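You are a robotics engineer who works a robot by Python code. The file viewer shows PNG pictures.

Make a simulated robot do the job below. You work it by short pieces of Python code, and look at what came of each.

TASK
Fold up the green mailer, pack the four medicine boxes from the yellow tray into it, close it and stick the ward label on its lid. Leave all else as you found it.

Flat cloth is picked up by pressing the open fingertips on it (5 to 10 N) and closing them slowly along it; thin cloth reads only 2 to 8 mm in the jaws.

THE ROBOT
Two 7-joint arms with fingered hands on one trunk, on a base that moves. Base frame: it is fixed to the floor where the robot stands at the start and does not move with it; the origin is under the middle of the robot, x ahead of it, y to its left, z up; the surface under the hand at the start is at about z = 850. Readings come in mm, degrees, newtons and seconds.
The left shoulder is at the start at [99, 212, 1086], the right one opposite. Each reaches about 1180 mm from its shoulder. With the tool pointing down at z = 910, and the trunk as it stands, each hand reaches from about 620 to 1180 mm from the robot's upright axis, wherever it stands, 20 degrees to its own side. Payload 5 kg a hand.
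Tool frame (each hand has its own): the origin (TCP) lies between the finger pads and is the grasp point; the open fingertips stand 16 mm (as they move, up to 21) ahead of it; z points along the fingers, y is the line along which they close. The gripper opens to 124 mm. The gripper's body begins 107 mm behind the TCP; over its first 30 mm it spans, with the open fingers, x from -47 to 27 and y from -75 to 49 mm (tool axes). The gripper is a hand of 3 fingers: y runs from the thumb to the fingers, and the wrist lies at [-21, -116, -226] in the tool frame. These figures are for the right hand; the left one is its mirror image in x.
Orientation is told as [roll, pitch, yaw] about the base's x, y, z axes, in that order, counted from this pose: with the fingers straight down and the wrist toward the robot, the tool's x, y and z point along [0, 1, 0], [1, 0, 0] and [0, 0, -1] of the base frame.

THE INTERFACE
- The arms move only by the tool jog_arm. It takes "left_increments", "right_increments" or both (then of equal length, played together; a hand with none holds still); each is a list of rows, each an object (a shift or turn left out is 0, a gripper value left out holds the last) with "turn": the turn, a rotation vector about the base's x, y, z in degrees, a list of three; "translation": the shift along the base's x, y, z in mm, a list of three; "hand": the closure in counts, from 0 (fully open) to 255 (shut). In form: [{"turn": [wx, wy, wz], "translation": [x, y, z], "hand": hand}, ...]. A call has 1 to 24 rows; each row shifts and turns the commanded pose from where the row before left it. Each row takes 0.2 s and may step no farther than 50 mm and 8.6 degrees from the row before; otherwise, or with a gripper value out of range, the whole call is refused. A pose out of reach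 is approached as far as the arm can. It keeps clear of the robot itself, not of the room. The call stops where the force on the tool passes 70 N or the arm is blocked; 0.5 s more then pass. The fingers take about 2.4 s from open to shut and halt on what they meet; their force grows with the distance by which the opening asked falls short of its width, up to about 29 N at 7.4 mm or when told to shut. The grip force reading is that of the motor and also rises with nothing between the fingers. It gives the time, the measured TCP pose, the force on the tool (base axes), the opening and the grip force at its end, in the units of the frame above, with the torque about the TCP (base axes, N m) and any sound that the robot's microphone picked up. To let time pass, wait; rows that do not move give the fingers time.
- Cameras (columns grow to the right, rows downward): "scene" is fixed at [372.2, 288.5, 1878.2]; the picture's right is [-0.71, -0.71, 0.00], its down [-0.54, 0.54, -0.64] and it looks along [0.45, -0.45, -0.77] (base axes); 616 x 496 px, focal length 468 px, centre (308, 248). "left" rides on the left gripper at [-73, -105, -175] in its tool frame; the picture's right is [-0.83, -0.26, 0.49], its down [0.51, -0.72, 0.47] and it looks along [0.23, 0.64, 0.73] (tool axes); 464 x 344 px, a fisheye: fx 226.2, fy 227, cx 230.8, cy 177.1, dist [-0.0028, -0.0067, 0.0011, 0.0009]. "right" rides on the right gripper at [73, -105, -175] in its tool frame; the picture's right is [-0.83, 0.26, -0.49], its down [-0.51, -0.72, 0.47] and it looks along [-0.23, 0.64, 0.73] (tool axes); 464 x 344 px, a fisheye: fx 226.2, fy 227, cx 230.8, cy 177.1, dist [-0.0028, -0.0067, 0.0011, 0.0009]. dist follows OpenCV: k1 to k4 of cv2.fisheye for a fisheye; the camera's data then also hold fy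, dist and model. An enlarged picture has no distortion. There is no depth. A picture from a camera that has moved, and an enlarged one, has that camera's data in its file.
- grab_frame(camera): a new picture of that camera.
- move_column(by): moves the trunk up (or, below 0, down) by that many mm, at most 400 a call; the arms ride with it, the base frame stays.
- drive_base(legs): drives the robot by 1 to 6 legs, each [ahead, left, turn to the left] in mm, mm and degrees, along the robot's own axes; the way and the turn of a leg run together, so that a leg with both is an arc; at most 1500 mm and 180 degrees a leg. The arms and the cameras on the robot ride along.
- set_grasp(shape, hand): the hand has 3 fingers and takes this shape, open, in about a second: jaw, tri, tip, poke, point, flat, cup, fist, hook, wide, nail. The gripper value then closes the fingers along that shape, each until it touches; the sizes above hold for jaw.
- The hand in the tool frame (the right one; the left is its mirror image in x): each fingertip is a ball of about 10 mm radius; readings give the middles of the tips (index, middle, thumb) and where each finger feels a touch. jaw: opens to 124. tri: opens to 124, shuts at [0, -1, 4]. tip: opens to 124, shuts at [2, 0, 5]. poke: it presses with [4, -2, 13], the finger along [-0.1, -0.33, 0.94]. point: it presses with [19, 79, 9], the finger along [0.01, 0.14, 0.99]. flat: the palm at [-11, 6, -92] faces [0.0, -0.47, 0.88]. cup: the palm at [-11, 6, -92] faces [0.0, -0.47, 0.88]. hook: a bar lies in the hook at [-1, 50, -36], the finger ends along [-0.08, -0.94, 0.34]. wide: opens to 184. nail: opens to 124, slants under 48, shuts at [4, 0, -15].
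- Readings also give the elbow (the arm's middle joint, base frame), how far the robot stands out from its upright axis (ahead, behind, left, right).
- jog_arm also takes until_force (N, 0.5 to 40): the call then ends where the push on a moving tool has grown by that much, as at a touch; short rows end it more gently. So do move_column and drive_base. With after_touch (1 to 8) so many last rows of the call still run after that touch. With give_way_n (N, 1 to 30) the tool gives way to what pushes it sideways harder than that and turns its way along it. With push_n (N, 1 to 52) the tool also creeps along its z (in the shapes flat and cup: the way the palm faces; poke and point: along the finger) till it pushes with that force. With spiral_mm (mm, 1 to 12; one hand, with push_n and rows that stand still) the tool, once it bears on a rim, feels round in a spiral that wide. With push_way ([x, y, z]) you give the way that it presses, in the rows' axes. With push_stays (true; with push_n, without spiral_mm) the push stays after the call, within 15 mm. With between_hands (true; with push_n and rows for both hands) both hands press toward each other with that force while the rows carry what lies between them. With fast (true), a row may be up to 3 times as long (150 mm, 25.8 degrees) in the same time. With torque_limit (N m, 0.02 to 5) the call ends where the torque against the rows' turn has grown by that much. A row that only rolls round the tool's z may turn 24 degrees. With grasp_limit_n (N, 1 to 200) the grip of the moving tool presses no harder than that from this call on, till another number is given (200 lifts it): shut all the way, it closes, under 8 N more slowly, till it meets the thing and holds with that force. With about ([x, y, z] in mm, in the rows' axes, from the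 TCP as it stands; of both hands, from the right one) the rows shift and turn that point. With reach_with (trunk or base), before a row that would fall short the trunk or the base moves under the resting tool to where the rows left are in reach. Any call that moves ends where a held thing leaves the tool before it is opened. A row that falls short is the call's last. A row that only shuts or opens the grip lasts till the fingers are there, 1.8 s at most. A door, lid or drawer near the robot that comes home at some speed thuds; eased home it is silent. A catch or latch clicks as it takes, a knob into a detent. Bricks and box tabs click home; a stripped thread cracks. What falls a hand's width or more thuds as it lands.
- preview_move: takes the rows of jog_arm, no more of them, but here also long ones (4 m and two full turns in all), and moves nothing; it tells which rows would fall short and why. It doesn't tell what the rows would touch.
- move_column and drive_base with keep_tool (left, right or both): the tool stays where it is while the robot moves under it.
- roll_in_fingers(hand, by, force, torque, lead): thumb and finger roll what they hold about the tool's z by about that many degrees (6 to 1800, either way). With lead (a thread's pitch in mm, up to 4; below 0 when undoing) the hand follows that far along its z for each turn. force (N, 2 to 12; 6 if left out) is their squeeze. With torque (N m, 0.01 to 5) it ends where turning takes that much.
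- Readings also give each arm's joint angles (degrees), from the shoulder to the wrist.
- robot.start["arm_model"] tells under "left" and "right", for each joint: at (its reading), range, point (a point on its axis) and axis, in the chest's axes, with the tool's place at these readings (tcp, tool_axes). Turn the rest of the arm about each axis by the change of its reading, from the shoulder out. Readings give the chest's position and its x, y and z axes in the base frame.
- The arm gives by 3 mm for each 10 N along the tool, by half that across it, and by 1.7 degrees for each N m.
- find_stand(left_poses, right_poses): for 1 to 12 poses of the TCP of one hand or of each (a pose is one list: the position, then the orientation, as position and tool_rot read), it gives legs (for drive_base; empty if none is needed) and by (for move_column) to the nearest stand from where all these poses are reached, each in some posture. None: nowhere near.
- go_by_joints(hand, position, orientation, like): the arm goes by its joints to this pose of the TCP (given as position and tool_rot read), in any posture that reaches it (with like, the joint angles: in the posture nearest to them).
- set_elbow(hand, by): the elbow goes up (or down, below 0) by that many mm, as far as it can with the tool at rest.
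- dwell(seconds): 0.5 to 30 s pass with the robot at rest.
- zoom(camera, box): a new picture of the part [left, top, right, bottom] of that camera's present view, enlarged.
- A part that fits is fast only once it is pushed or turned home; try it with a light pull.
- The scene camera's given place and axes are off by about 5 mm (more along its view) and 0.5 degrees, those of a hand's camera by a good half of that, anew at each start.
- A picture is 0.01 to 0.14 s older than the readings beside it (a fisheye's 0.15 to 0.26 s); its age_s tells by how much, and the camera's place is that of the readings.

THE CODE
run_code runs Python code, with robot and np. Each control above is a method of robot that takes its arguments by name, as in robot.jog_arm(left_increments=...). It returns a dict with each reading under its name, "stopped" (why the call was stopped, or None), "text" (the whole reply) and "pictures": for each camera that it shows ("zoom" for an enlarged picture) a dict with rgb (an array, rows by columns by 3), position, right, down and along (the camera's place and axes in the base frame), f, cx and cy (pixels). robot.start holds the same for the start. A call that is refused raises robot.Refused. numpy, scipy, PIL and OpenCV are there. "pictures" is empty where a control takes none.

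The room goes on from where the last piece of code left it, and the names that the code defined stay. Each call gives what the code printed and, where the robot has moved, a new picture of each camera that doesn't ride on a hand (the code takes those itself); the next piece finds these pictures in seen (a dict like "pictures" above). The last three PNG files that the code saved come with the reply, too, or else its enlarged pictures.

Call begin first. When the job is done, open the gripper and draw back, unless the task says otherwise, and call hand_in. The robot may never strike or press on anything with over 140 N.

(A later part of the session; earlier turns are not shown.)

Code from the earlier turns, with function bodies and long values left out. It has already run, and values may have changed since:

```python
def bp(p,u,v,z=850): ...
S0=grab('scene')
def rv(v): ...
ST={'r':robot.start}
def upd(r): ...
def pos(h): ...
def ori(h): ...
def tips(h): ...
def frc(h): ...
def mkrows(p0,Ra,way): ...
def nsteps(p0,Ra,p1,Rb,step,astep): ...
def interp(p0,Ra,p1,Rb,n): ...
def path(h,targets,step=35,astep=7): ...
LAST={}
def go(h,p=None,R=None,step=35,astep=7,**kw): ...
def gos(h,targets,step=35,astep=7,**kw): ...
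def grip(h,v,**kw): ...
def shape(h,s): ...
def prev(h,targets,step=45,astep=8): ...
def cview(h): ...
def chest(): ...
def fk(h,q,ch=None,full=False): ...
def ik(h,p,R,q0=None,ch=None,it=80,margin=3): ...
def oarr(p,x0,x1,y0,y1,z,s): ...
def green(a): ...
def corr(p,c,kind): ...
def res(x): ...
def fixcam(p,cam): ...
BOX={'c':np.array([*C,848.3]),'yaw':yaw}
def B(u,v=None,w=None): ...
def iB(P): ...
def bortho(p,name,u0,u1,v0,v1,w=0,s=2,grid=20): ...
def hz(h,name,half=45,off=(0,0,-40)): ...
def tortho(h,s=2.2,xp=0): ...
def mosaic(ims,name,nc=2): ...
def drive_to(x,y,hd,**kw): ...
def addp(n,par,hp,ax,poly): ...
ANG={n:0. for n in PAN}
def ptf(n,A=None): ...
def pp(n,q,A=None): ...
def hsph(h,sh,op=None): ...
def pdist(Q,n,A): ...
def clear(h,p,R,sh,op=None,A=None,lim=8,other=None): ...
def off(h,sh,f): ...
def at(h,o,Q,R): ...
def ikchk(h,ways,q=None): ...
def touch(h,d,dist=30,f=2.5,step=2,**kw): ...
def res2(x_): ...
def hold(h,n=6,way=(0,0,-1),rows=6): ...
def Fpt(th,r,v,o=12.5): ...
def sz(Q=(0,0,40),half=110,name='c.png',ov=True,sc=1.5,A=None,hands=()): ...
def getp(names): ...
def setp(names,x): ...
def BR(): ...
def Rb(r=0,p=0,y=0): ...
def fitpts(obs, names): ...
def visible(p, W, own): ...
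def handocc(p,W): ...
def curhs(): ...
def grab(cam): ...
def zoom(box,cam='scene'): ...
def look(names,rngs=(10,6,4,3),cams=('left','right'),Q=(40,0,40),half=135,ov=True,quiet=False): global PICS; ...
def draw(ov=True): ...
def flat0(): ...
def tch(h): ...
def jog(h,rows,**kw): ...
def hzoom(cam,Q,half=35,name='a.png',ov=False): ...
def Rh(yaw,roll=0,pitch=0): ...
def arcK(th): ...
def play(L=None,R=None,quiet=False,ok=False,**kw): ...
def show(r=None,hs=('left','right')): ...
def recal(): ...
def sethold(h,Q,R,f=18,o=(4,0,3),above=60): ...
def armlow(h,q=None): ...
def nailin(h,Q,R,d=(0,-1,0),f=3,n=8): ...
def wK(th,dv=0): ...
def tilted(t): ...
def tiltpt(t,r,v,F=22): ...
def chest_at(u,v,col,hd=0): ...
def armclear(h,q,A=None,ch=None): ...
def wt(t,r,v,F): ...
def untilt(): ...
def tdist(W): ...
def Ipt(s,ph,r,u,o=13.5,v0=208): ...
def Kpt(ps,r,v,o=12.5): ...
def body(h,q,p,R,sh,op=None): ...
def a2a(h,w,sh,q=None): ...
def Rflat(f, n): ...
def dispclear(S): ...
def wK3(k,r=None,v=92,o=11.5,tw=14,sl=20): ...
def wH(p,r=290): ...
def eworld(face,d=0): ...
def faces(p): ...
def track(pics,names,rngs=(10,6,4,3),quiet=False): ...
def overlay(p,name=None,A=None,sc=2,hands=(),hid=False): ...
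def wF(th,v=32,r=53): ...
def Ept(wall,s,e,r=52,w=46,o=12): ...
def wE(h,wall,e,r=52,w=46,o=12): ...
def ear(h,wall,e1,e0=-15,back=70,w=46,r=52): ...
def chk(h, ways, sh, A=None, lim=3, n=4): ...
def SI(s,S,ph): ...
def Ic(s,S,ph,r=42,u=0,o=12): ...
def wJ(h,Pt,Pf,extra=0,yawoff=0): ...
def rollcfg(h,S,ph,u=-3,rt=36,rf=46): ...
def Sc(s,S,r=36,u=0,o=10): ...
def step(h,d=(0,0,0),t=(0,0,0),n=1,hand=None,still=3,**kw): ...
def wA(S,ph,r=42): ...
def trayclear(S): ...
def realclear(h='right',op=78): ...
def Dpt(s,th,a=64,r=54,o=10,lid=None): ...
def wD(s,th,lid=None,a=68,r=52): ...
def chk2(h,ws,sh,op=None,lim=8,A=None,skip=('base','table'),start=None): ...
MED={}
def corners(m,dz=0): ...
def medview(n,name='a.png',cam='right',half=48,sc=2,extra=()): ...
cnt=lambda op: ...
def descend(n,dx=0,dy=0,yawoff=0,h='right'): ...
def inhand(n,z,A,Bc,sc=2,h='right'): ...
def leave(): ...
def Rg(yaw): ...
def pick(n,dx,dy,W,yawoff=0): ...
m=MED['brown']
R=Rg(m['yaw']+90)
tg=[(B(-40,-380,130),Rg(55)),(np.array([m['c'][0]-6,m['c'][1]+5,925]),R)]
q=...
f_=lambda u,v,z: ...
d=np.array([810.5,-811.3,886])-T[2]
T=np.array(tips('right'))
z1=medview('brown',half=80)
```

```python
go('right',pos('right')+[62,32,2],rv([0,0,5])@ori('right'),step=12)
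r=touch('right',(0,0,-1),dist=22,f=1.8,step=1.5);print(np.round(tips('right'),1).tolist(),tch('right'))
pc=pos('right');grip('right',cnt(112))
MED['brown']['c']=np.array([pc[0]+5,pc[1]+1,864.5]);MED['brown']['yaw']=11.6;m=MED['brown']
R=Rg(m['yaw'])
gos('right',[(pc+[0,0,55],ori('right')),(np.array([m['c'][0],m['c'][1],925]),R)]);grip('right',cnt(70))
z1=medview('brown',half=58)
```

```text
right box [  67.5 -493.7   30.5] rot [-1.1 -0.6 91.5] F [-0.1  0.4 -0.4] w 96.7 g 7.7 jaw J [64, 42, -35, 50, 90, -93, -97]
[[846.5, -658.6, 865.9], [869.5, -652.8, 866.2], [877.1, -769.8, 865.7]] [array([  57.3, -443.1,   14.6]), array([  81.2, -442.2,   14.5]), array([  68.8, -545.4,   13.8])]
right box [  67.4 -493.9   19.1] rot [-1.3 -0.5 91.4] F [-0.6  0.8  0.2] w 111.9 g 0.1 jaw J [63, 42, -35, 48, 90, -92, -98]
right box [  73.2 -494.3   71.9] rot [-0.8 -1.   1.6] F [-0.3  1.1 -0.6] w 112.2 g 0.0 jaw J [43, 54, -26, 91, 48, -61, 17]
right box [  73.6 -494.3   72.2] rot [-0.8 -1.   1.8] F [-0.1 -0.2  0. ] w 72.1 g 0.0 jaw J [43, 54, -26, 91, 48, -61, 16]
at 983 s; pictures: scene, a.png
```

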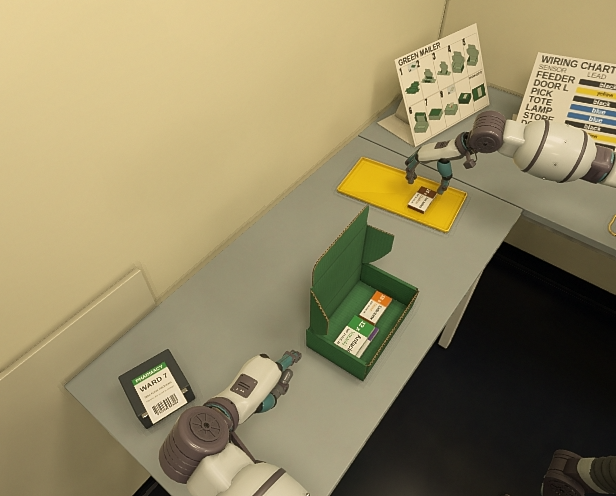

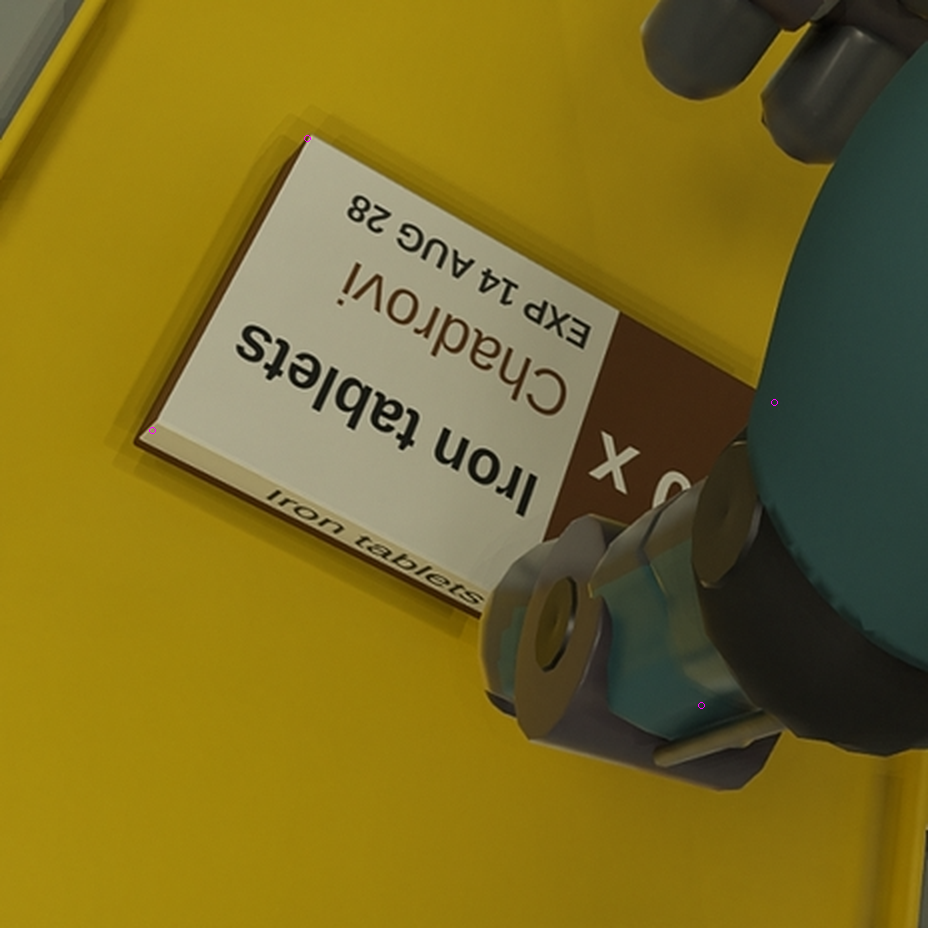

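```python
pick('brown',dx=0.7,dy=0,W=56)
MED['brown']['c']+=np.array([0,0,16])
z1=medview('brown',half=66)
```

```text
tips [[913.4, -691.3, 890.4], [918.8, -715.2, 890.2], [825.8, -718.2, 889.0]] err [-0.8  0.8  1.2]
[[915.0, -690.9, 866.4], [920.4, -714.8, 866.3], [827.4, -717.7, 865.8]] [ 1.3 -0.2  0. ] [None, None, [5.4, -52.3, 15.8]]
[None, None, array([  22.1, -487.8,    2.8])]
[  74.5 -491.3   19.5] F [0.  0.2 0.2] T [-0.03, 0.05, 0.02] w 71.7 g 0.1  []
right box [  74.  -491.1   19.5] rot [-1.2 -0.7  1.9] F [0.  0.1 1.8] w 48.3 g 8.4 jaw J [41, 52, -27, 87, 46, -57, 16]
[array([  99.2, -481.7,   14.8]), array([  99.6, -505.3,   15.4]), array([  42.8, -492.9,   14.2])]
[  73.5 -491.3   35. ] F [ 0.1 -0.2 -0.3] T [-0.01, 0.0, -0.02] w 48.2 g 7.8  []
[array([  98.6, -482.2,   30.7]), array([  98.4, -505. ,   30.8]), array([  43.4, -492.3,   30.8])]
at 991 s; pictures: scene, a.png
```

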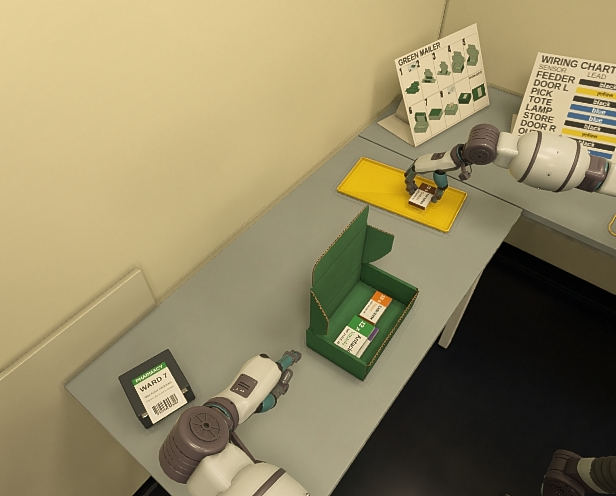

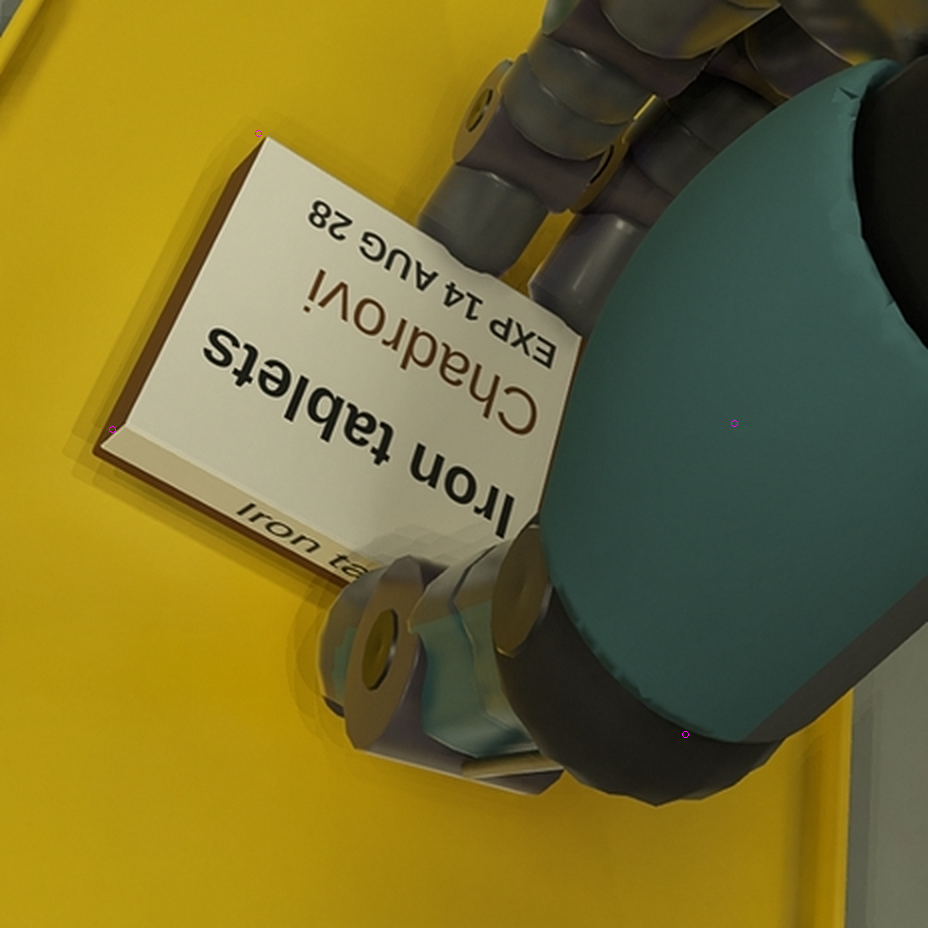

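```python
o_in,yw=inhand('brown',z1,(267,137),(126,423))
Rpl=rv([0,0,BOX['yaw']-yw])@ori('right');Rt=rv([0,0,15])@Rpl
ws=[(pos('right')+[0,0,40],ori('right')),at('right',o_in,(-20,-380,85),Rt),at('right',o_in,(-76,-250,120),Rt),at('right',o_in,(-76,-55,120),Rt),at('right',o_in,(-12,-52,112),Rpl),at('right',o_in,(-8,-55,70),Rpl),at('right',o_in,(-8,-56,50),Rpl)]
c=chk2('right',ws,'jaw',56,lim=12);print(c)
assert min(c.values(),default=9)>4
gos('right',ws,step=22);print(tch('right'))
r=touch('right',(0,0,-1),dist=28,f=2.0,step=1.5);print(r['stopped'] is not None,tch('right'),frc('right'))
if max(t[2] for t in tch('right') if t is not None)<32:
    grip('right',cnt(64))
    gos('right',[(pos('right')+[0,0,35],ori('right')),(B(-15,-52,120),ori('right'))],quiet=True)
    leave()
look(['x','y','yaw','lid','DR','DL','K','F','T'],Q=(0,0,50),half=90,ov=False)
```

```text
W 53.7 yaw 11.4 9.4 c [ 870.9 -712.9  882.6] tool [-3.6 -1.7  3.3]
{'lid:md1': 11.6, 'lid:md2': 11.6}
right box [ -5.9 -53.1  52.4] rot [-1.1 -0.6  0.1] F [-0.9  0.7  0.3] w 48.9 g 8.0 jaw J [47, 24, -46, 109, 12, -89, 49]
[array([ 18.5, -43.4,  47.4]), array([ 20. , -67.9,  48.9]), array([-35.8, -52.8,  47.7])]
True [array([ 18.7, -43.2,  28. ]), array([ 18.2, -67.2,  28.5]), array([-36.7, -53.2,  28.1])] [ 0.2 -0.2  1.1]
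right box [ -6.4 -52.7  32.3] rot [-1.1 -0.6 -0. ] F [1.  0.6 0.4] w 64.7 g 0.0 jaw J [46, 24, -47, 107, 11, -86, 49]
{'x': 714.4, 'y': -236.7, 'yaw': 9.9, 'lid': 1.5, 'DR': 66.8, 'DL': 66.7, 'K': 90.2, 'F': 86.1, 'T': 0.1} n 1619 med 0.42
at 1008 s; pictures: scene, a.png, b.png, c.png
```

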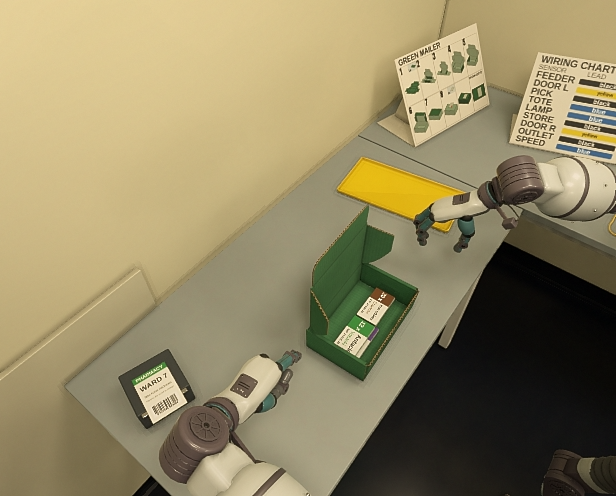

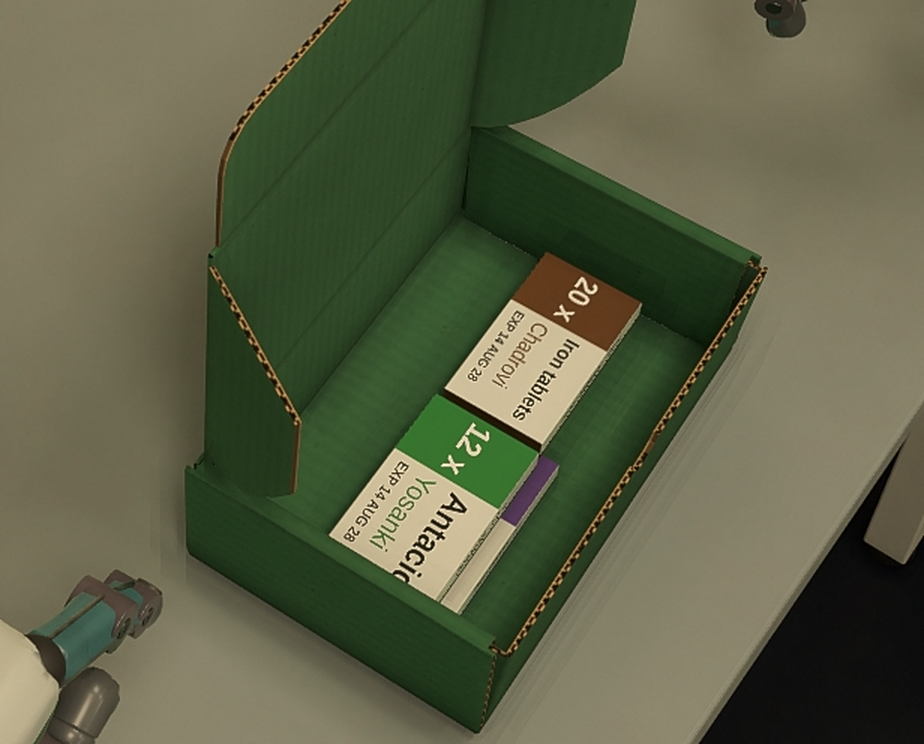

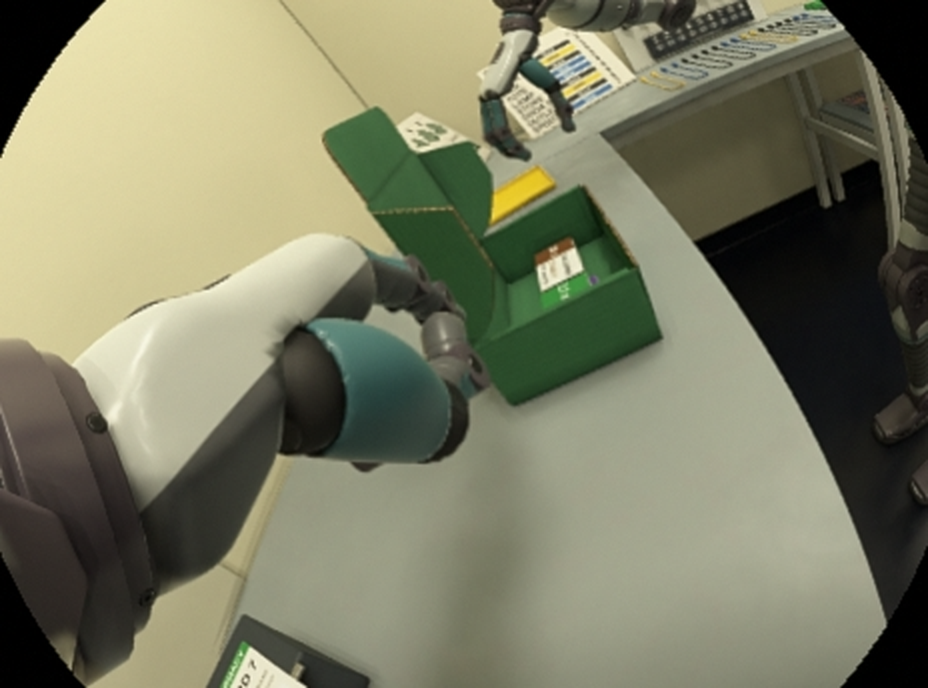

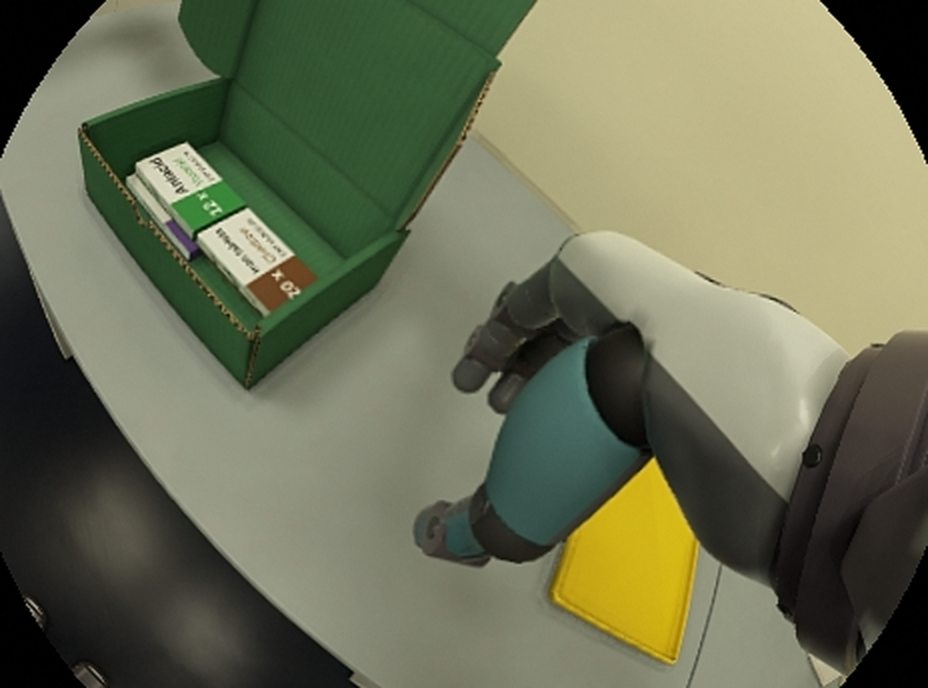

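```python
oJ=np.array([-2,-0.5,4.3])
def Tpt(th,r=50,v=0,lid=None):
    A={'T':th}
    if lid is not None: A['lid']=lid
    return pp('T',(311+r,v,-1.4),A)
def wT(th,pit,lid=0,r=48,v=-10): return at('right',oJ,Tpt(th,r,v,lid),Rb(0,pit,0))
q=None
for th,pit in [(0,0),(10,-20),(30,-45),(50,-60),(70,-70),(90,-78),(100,-80)]:
    w=wT(th,pit);q,e1,e2=ik('right',w[0],w[1],q,it=120);pts=fk('right',q,full=True)[2]
    print(th,pit,Tpt(th,48,-10,0).round(),np.round(q),round(e1,1),round(e2,1),'elbow',iB(pts[3]).round(),'wrist',iB(pts[5]).round())
prev('right',[(B(-60,-200,330),Rb(0,0,0)),(wT(0,0)[0]+[0,0,50],wT(0,0)[1])]+[wT(th,pit) for th,pit in [(0,0),(10,-20),(30,-45),(50,-60),(70,-70),(90,-78),(100,-80)]])
wl=at('left',(2,-0.5,4.3),(-42,123,56),Rb(0,-3,-90));ikchk('left',[wl]);print(clear('left',wl[0],wl[1],'jaw',35,lim=15))
```

```text
0 0 [ 78. -10. 278.] [102.  30. -86. 100.  54. -81.  73.] 0.0 0.0 elbow [-216. -434.  486.] wrist [-37. -29. 508.]
10 -20 [ 70. -10. 277.] [ 93.  33. -83. 112.  26. -84.  80.] 0.0 0.0 elbow [-233. -456.  423.] wrist [-117.  -29.  454.]
30 -45 [ 54. -10. 272.] [ 60.  28. -60. 119. -19. -80.  66.] 0.0 0.0 elbow [-322. -427.  209.] wrist [-190.  -29.  353.]
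50 -60 [ 42. -10. 261.] [ 41.  22. -49. 119. -45. -63.  64.] 0.0 0.0 elbow [-421. -382.  106.] wrist [-215.  -29.  276.]
70 -70 [ 33. -10. 246.] [ 34.  20. -46. 115. -65. -53.  74.] 0.0 0.0 elbow [-471. -368.   76.] wrist [-222.  -29.  217.]
90 -78 [ 31. -10. 230.] [ 32.  20. -48. 110. -81. -52.  89.] 0.0 0.0 elbow [-481. -374.   74.] wrist [-218.  -29.  165.]
100 -80 [ 31. -10. 222.] [ 34.  21. -51. 108. -84. -54.  93.] 0.0 0.0 elbow [-474. -382.   79.] wrist [-215.  -29.  148.]
every row is in reach
right fingertips at the last pose, as now bent (base frame): [[753.0, -228.0, 1114.0], [756.0, -252.0, 1114.0], [739.0, -240.0, 1031.0]]
[ 58  43 -50  95  90 -72 -56] 0.0 0.0
{'SL:th3': 12.4, 'SL:thT': 9.2, 'PL:th3': 14.3, 'IL:thT': 14.9}
at 1008 s; pictures: scene
```

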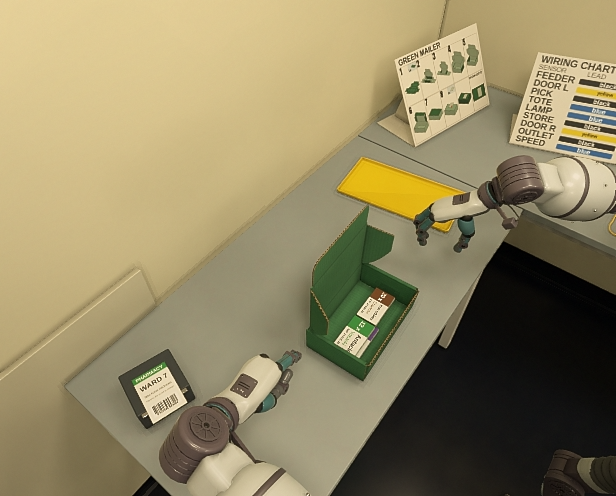

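```python
gos('left',[(B(-20,260,150),Rb(0,-5,-85))],quiet=True)
shape('left','jaw');grip('left',cnt(34))
oJl=np.array([2,-0.5,4.3]);Rw=Rb(0,-4,-90)
ws=[at('left',oJl,(-44,200,140),Rw),at('left',oJl,(-44,128,115),Rw),at('left',oJl,(-44,124.5,56),Rw)]
c=chk2('left',ws,'jaw',34);print(c);assert min(c.values(),default=9)>3
gos('left',ws,step=25)
r=upd(robot.jog_arm(left_increments=[{'hand':245}],grasp_limit_n=20));show(r,['left']);print(tch('left'))
step('left')
grip('right',cnt(36))
w0=wT(0,0)
ws=[(B(-70,-240,300),Rb(0,0,10)),(B(-20,-100,350),Rb(0,0,0)),(w0[0]+[0,0,55],w0[1])]
c=chk2('right',ws,'jaw',36);print(c);assert min(c.values(),default=9)>3
gos('right',ws)
look(['x','y','yaw','lid','T'],Q=(50,0,190),half=140)
```

```text
left box [-21.6 259.3 151.7] rot [ -0.1  -4.9 -84.9] F [ 0.  -0.9  0.7] w 113.4 g 0.1 jaw J [56, 49, -36, 92, 97, -82, -59]
[[-8.2, 70.8, 4.5], [15.1, 62.5, 5.7], [-1.6, -67.9, 4.1]]
left box [-21.6 259.3 151.8] rot [ -0.1  -4.9 -84.9] F [-0.3 -0.   0.5] w 34.1 g 0.1 jaw J [56, 49, -36, 92, 97, -82, -59]
{}
left box [-45.1 123.9  59.2] rot [  0.2  -3.9 -90. ] F [ 1.  -0.1  0.1] w 34.3 g 0.1 jaw J [53, 40, -43, 95, 88, -76, -56]
left box [-45.  123.8  58.9] rot [  0.2  -3.9 -90. ] F [-0.2 -0.5  0. ] w 11.7 g 19.2 jaw J [53, 40, -43, 95, 88, -76, -56]
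None
[-45.  123.8  58.9] F [-0.   0.  -0.1] T [-0.02, -0.01, -0.02] w 11.6 g 20.5  []
right box [ -74.  -250.   130.4] rot [ 0.1 -0.4 15.3] F [ 0.4 -0.6 -0.5] w 36.1 g 0.0 jaw J [38, 50, -28, 124, 41, -78, 31]
{}
right box [ 79.   -8.3 338.5] rot [-0.   0.5 -0.2] F [-1.1 -0.2  0.1] w 36.8 g 0.1 jaw J [86, 24, -59, 99, 42, -99, 58]
{'x': 712.7, 'y': -236.1, 'yaw': 10.1, 'lid': 1.2, 'T': 0.3} n 956 med 0.49
at 1023 s; pictures: scene, a.png, b.png, c.png
```

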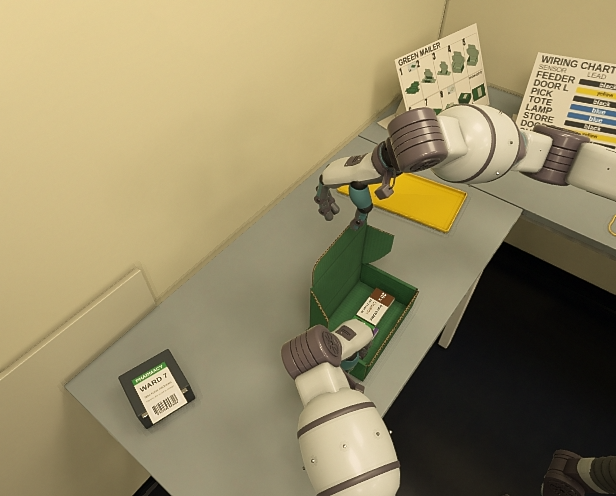

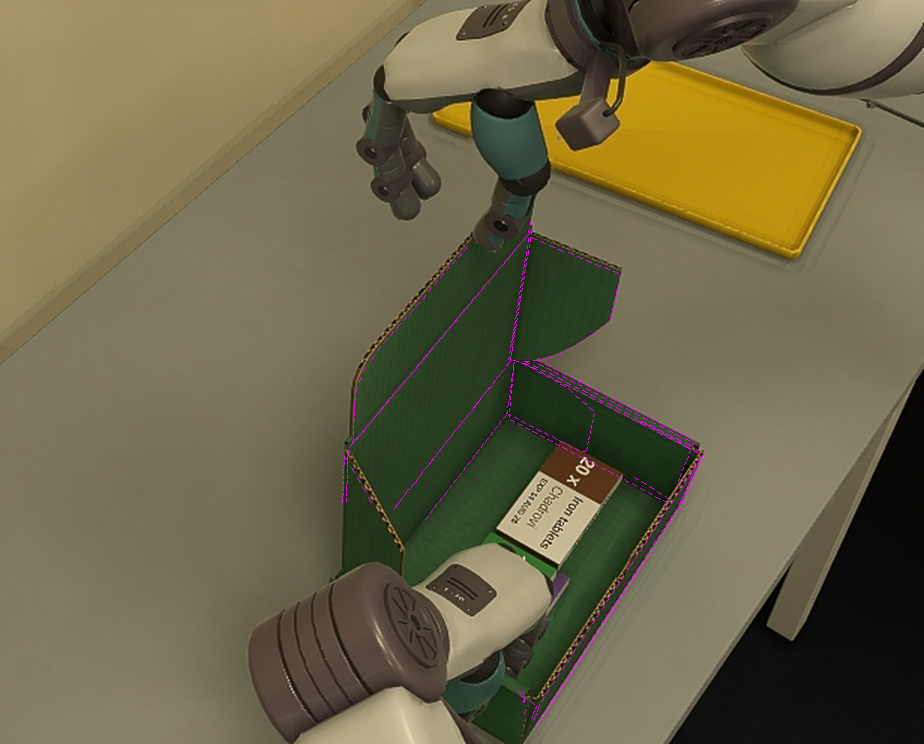

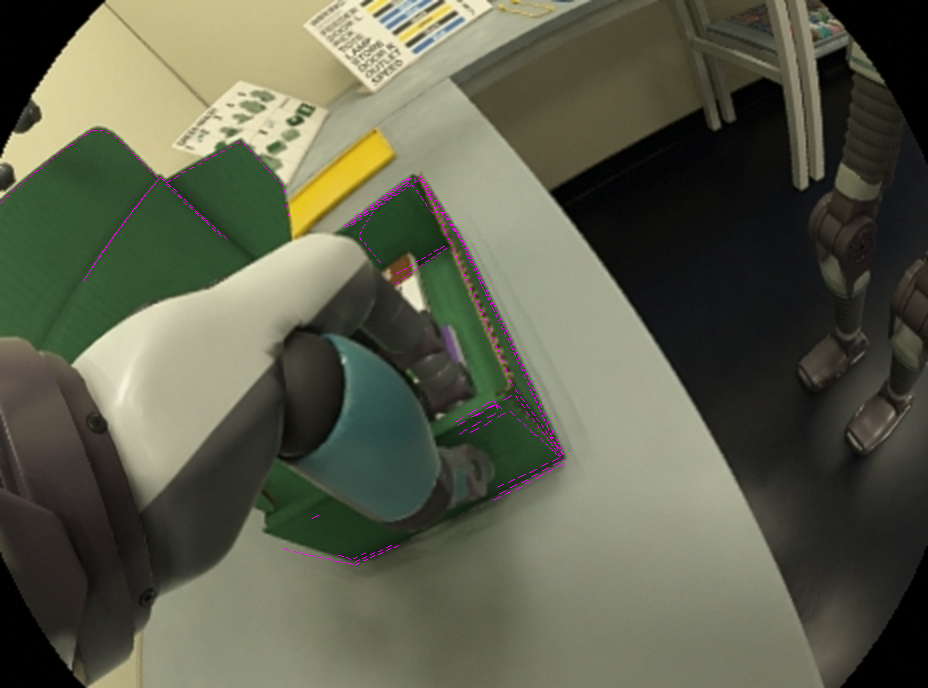

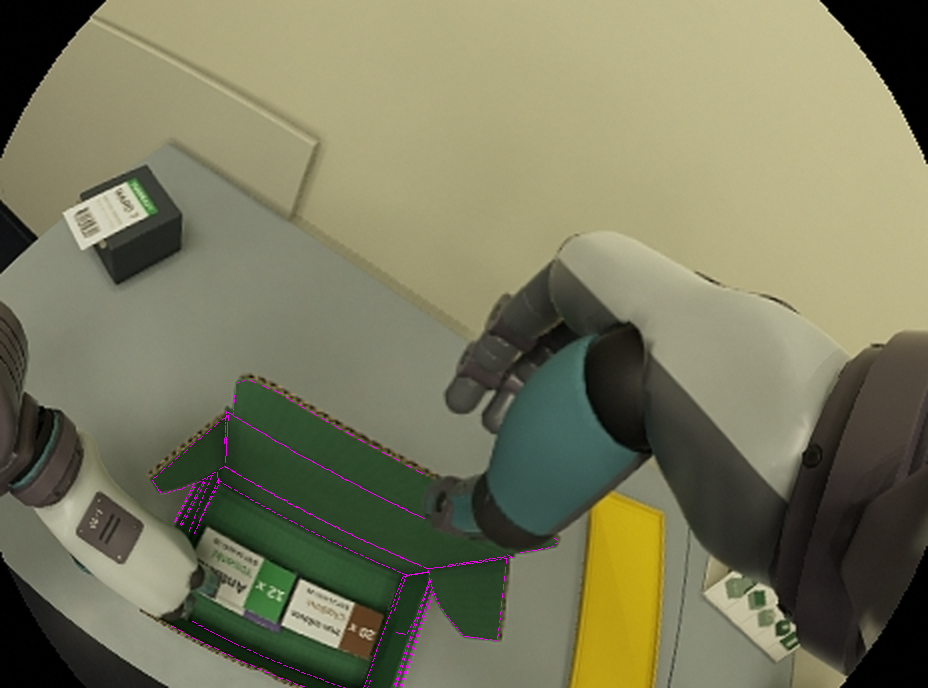

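```python
w0=wT(0,0,lid=1);gos('right',[w0],step=15)
r=upd(robot.jog_arm(right_increments=[{'hand':255}],grasp_limit_n=22));LAST['r']=r;show(r,['right']);print(tch('right'),frc('left'))
TP=[(0,0),(3,-10),(8,-20),(30,-47),(50,-62),(70,-72),(90,-78),(100,-80)]
def pitT(th): return np.interp(th,*zip(*TP))
ths=[1.5,3,5.5,8,12,16,20,24,28,32,36]
play(R=[wT(t,pitT(t),lid=1) for t in ths]);print(tch('right'),frc('left'),ST['r']['right_wrist_torque'])
ANG['T']=34;look(['lid','T'],Q=(50,0,190),half=140)
```

```text
right box [ 76.2  -7.2 283. ] rot [ 0.  -0.3  0.2] F [ 0.5 -0.2 -0.2] w 36.8 g 0.1 jaw J [82, 25, -61, 101, 39, -95, 60]
right box [ 76.1  -7.5 282.5] rot [-0.2 -0.3  0.2] F [ 0.5  0.7 -0.8] w 0.2 g 21.7 jaw J [82, 25, -61, 101, 39, -95, 60]
[array([ 74.1,   1.7, 277.8]), array([ 74.2, -22.4, 278. ]), array([ 71.5,  -7.9, 279.6])] [ 0.  -0.3  0.5]
right box [ 41.   -6.9 275.1] rot [  1.1 -51.2  -0.9] F [-2.5  5.2  6.8] w 0.2 g 22.2 jaw J [70, 33, -77, 120, -24, -83, 82]
[array([ 42.1,   2.5, 272.6]), array([ 43.4, -22.2, 273.2]), array([ 41.7,  -6.2, 267.6])] [ 2.8 -2.8  0.1] [0.0, 0.21, -0.01]
{'lid': 4.7, 'T': 29.5} n 493 med 0.84
at 1029 s; pictures: scene, a.png, b.png, c.png
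```

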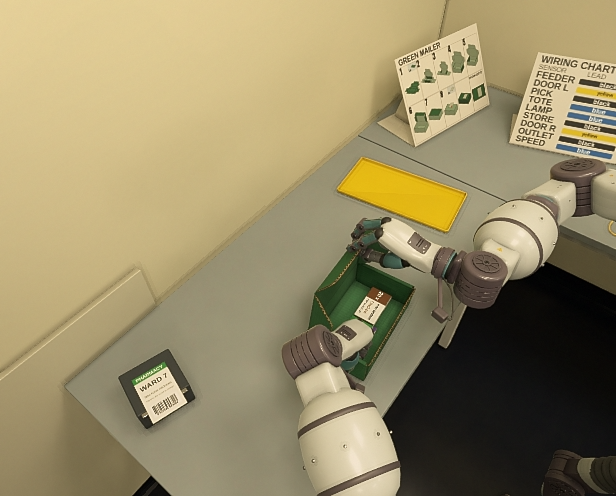

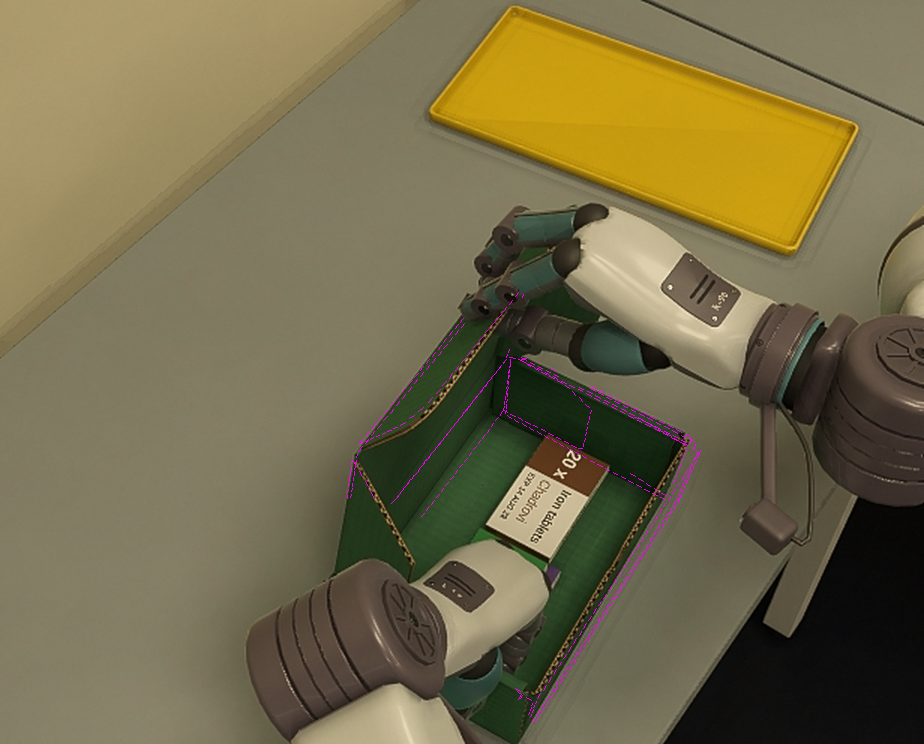

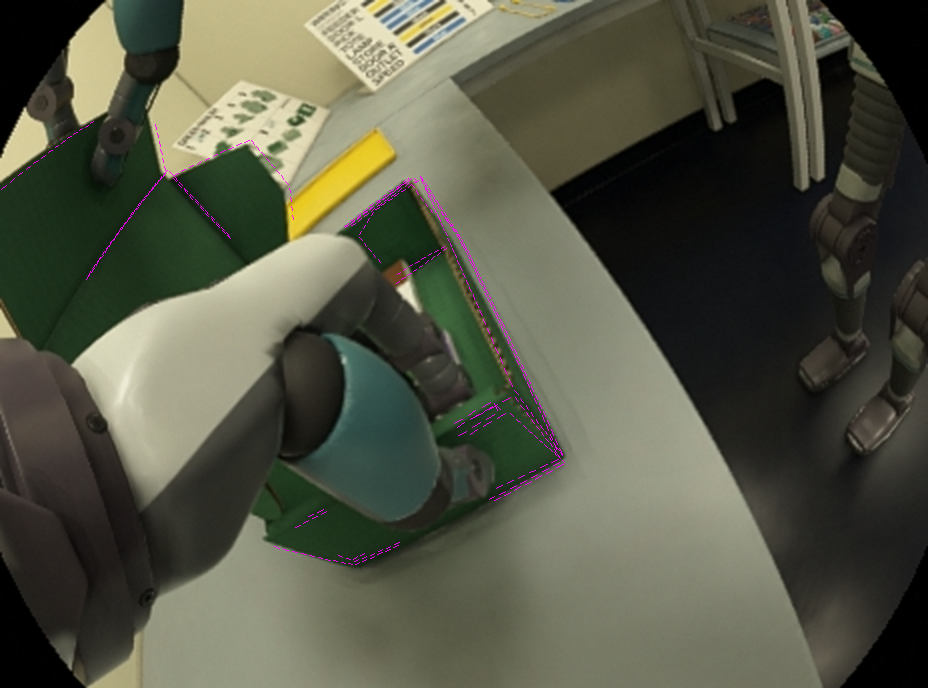

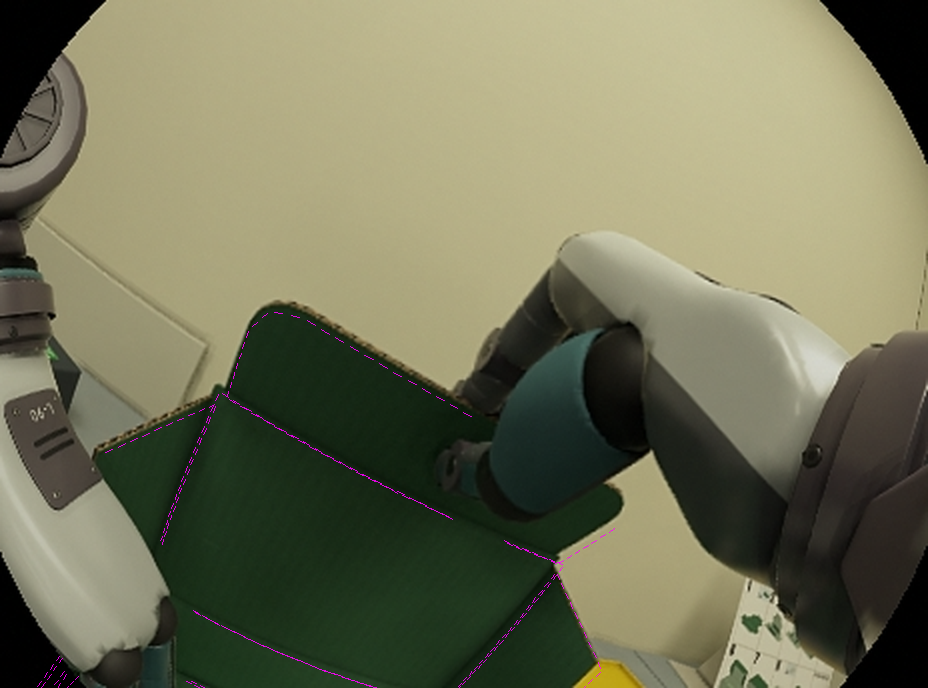

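```python
yaw0=BOX['yaw']
track(PICS,['x','y','yaw','lid','T'],(14,10,6,4,3))
print(iB(pos('right')+ori('right')@oJ),Tpt(ANG['T'],48,0))
Q=iB(pos('right')+ori('right')@oJ);vT=Q[1]+2
ths=np.arange(40,71,5)
play(R=[wT(t,pitT(t),lid=np.interp(t,[36,60],[ANG['lid'],3]),v=vT,r=49) for t in ths]);print(tch('right'),frc('left'),ST['r']['right_wrist_torque'])
ANG['T']=68;ANG['lid']=3;look(['x','y','yaw','lid','T'],rngs=(14,10,6,4,3),Q=(50,0,190),half=140)
```

```text
{'x': 717.1, 'y': -234.7, 'yaw': 12.6, 'lid': 5.8, 'T': 26.9} n 778 med 0.68
[ 38.3 -11.5 270. ] [ 37.    0.  269.6]
right box [ 20.6  -8.1 246.8] rot [ -0.4 -72.4   0.2] F [-2.3  1.6  9.7] w 0.2 g 22.0 jaw J [64, 34, -84, 115, -56, -79, 95]
[array([ 25.9,   1.4, 244. ]), array([ 24.5, -23.5, 244.3]), array([ 22.5,  -7.7, 241.9])] [ 1.2 -1.6  0.3] [0.05, -0.13, 0.02]
{'x': 717.9, 'y': -234.3, 'yaw': 12.7, 'lid': 4.5, 'T': 69.8} n 673 med 0.51
at 1032 s; pictures: scene, a.png, b.png, c.png
```

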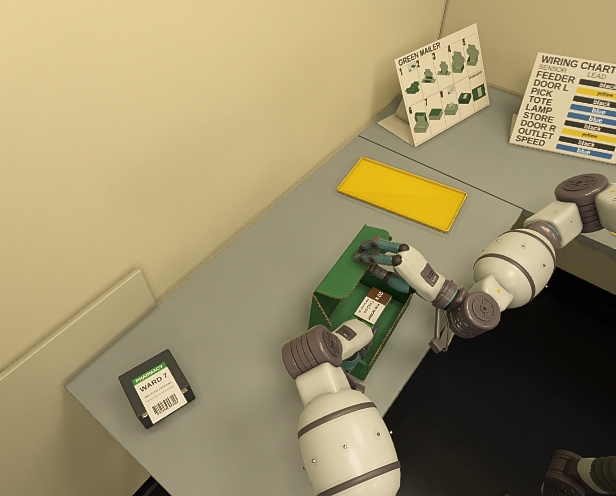

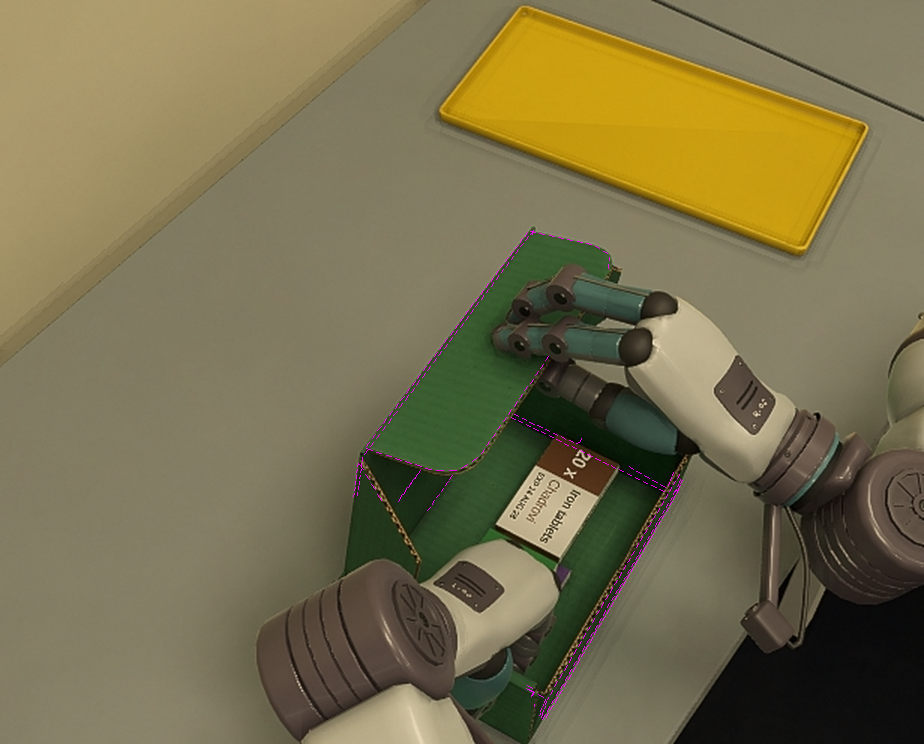

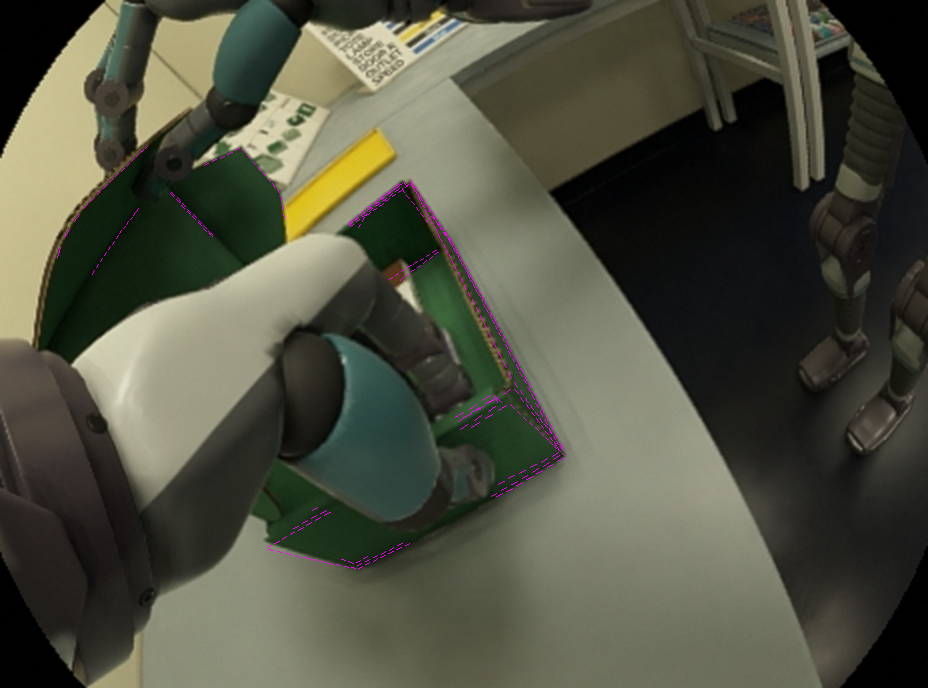

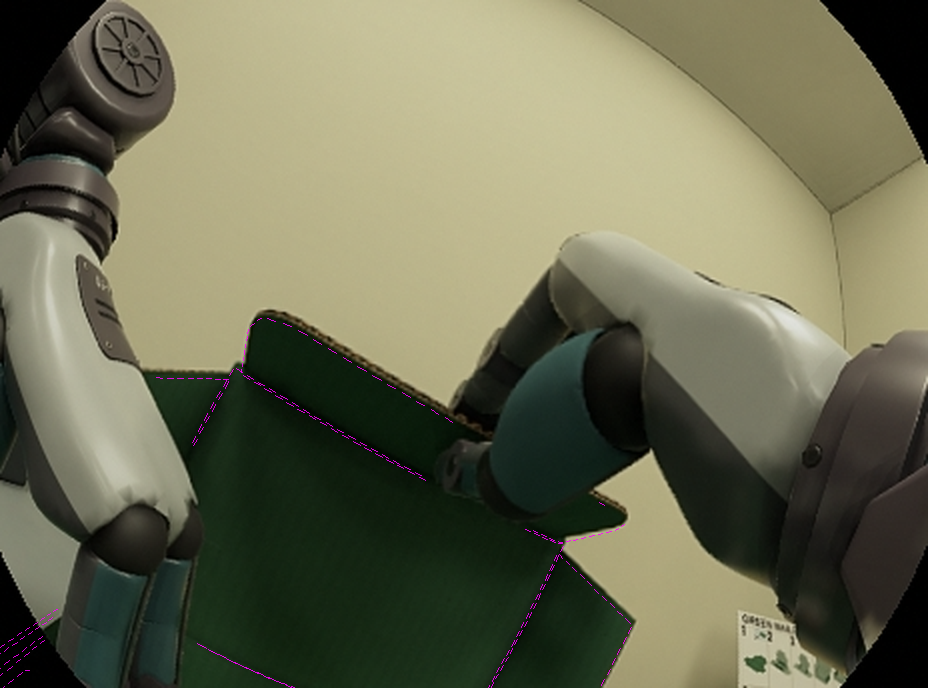

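```python
TP=[(0,0),(3,-10),(8,-20),(30,-47),(50,-62),(70,-72),(90,-82),(100,-86)]
Q=iB(pos('right')+ori('right')@oJ);vT=Q[1]+0.5
ths=np.arange(75,101,5)
play(R=[wT(t,pitT(t),lid=3,v=vT,r=49) for t in ths]);print(tch('right'),frc('left'),ST['r']['right_wrist_torque'])
ANG['T']=98;ANG['lid']=3;look(['x','y','yaw','lid','T'],rngs=(14,10,6,4,3),Q=(50,0,190),half=140)
```

```text
right box [ 16.9  -7.4 223.3] rot [  2.  -87.   -2.1] F [-2.8  1.6 14.9] w 0.2 g 22.6 jaw J [62, 32, -88, 105, -76, -82, 107]
[array([ 24.7,  -0.7, 223.1]), array([ 24.6, -22.4, 224.5]), array([ 17.2,  -8.3, 219.6])] [ 3.7 -1.9 -0.9] [0.04, -0.57, 0.02]
{'x': 717.7, 'y': -234.6, 'yaw': 12.6, 'lid': 4.5, 'T': 97.6} n 583 med 0.5
at 1034 s; pictures: scene, a.png, b.png, c.png
```

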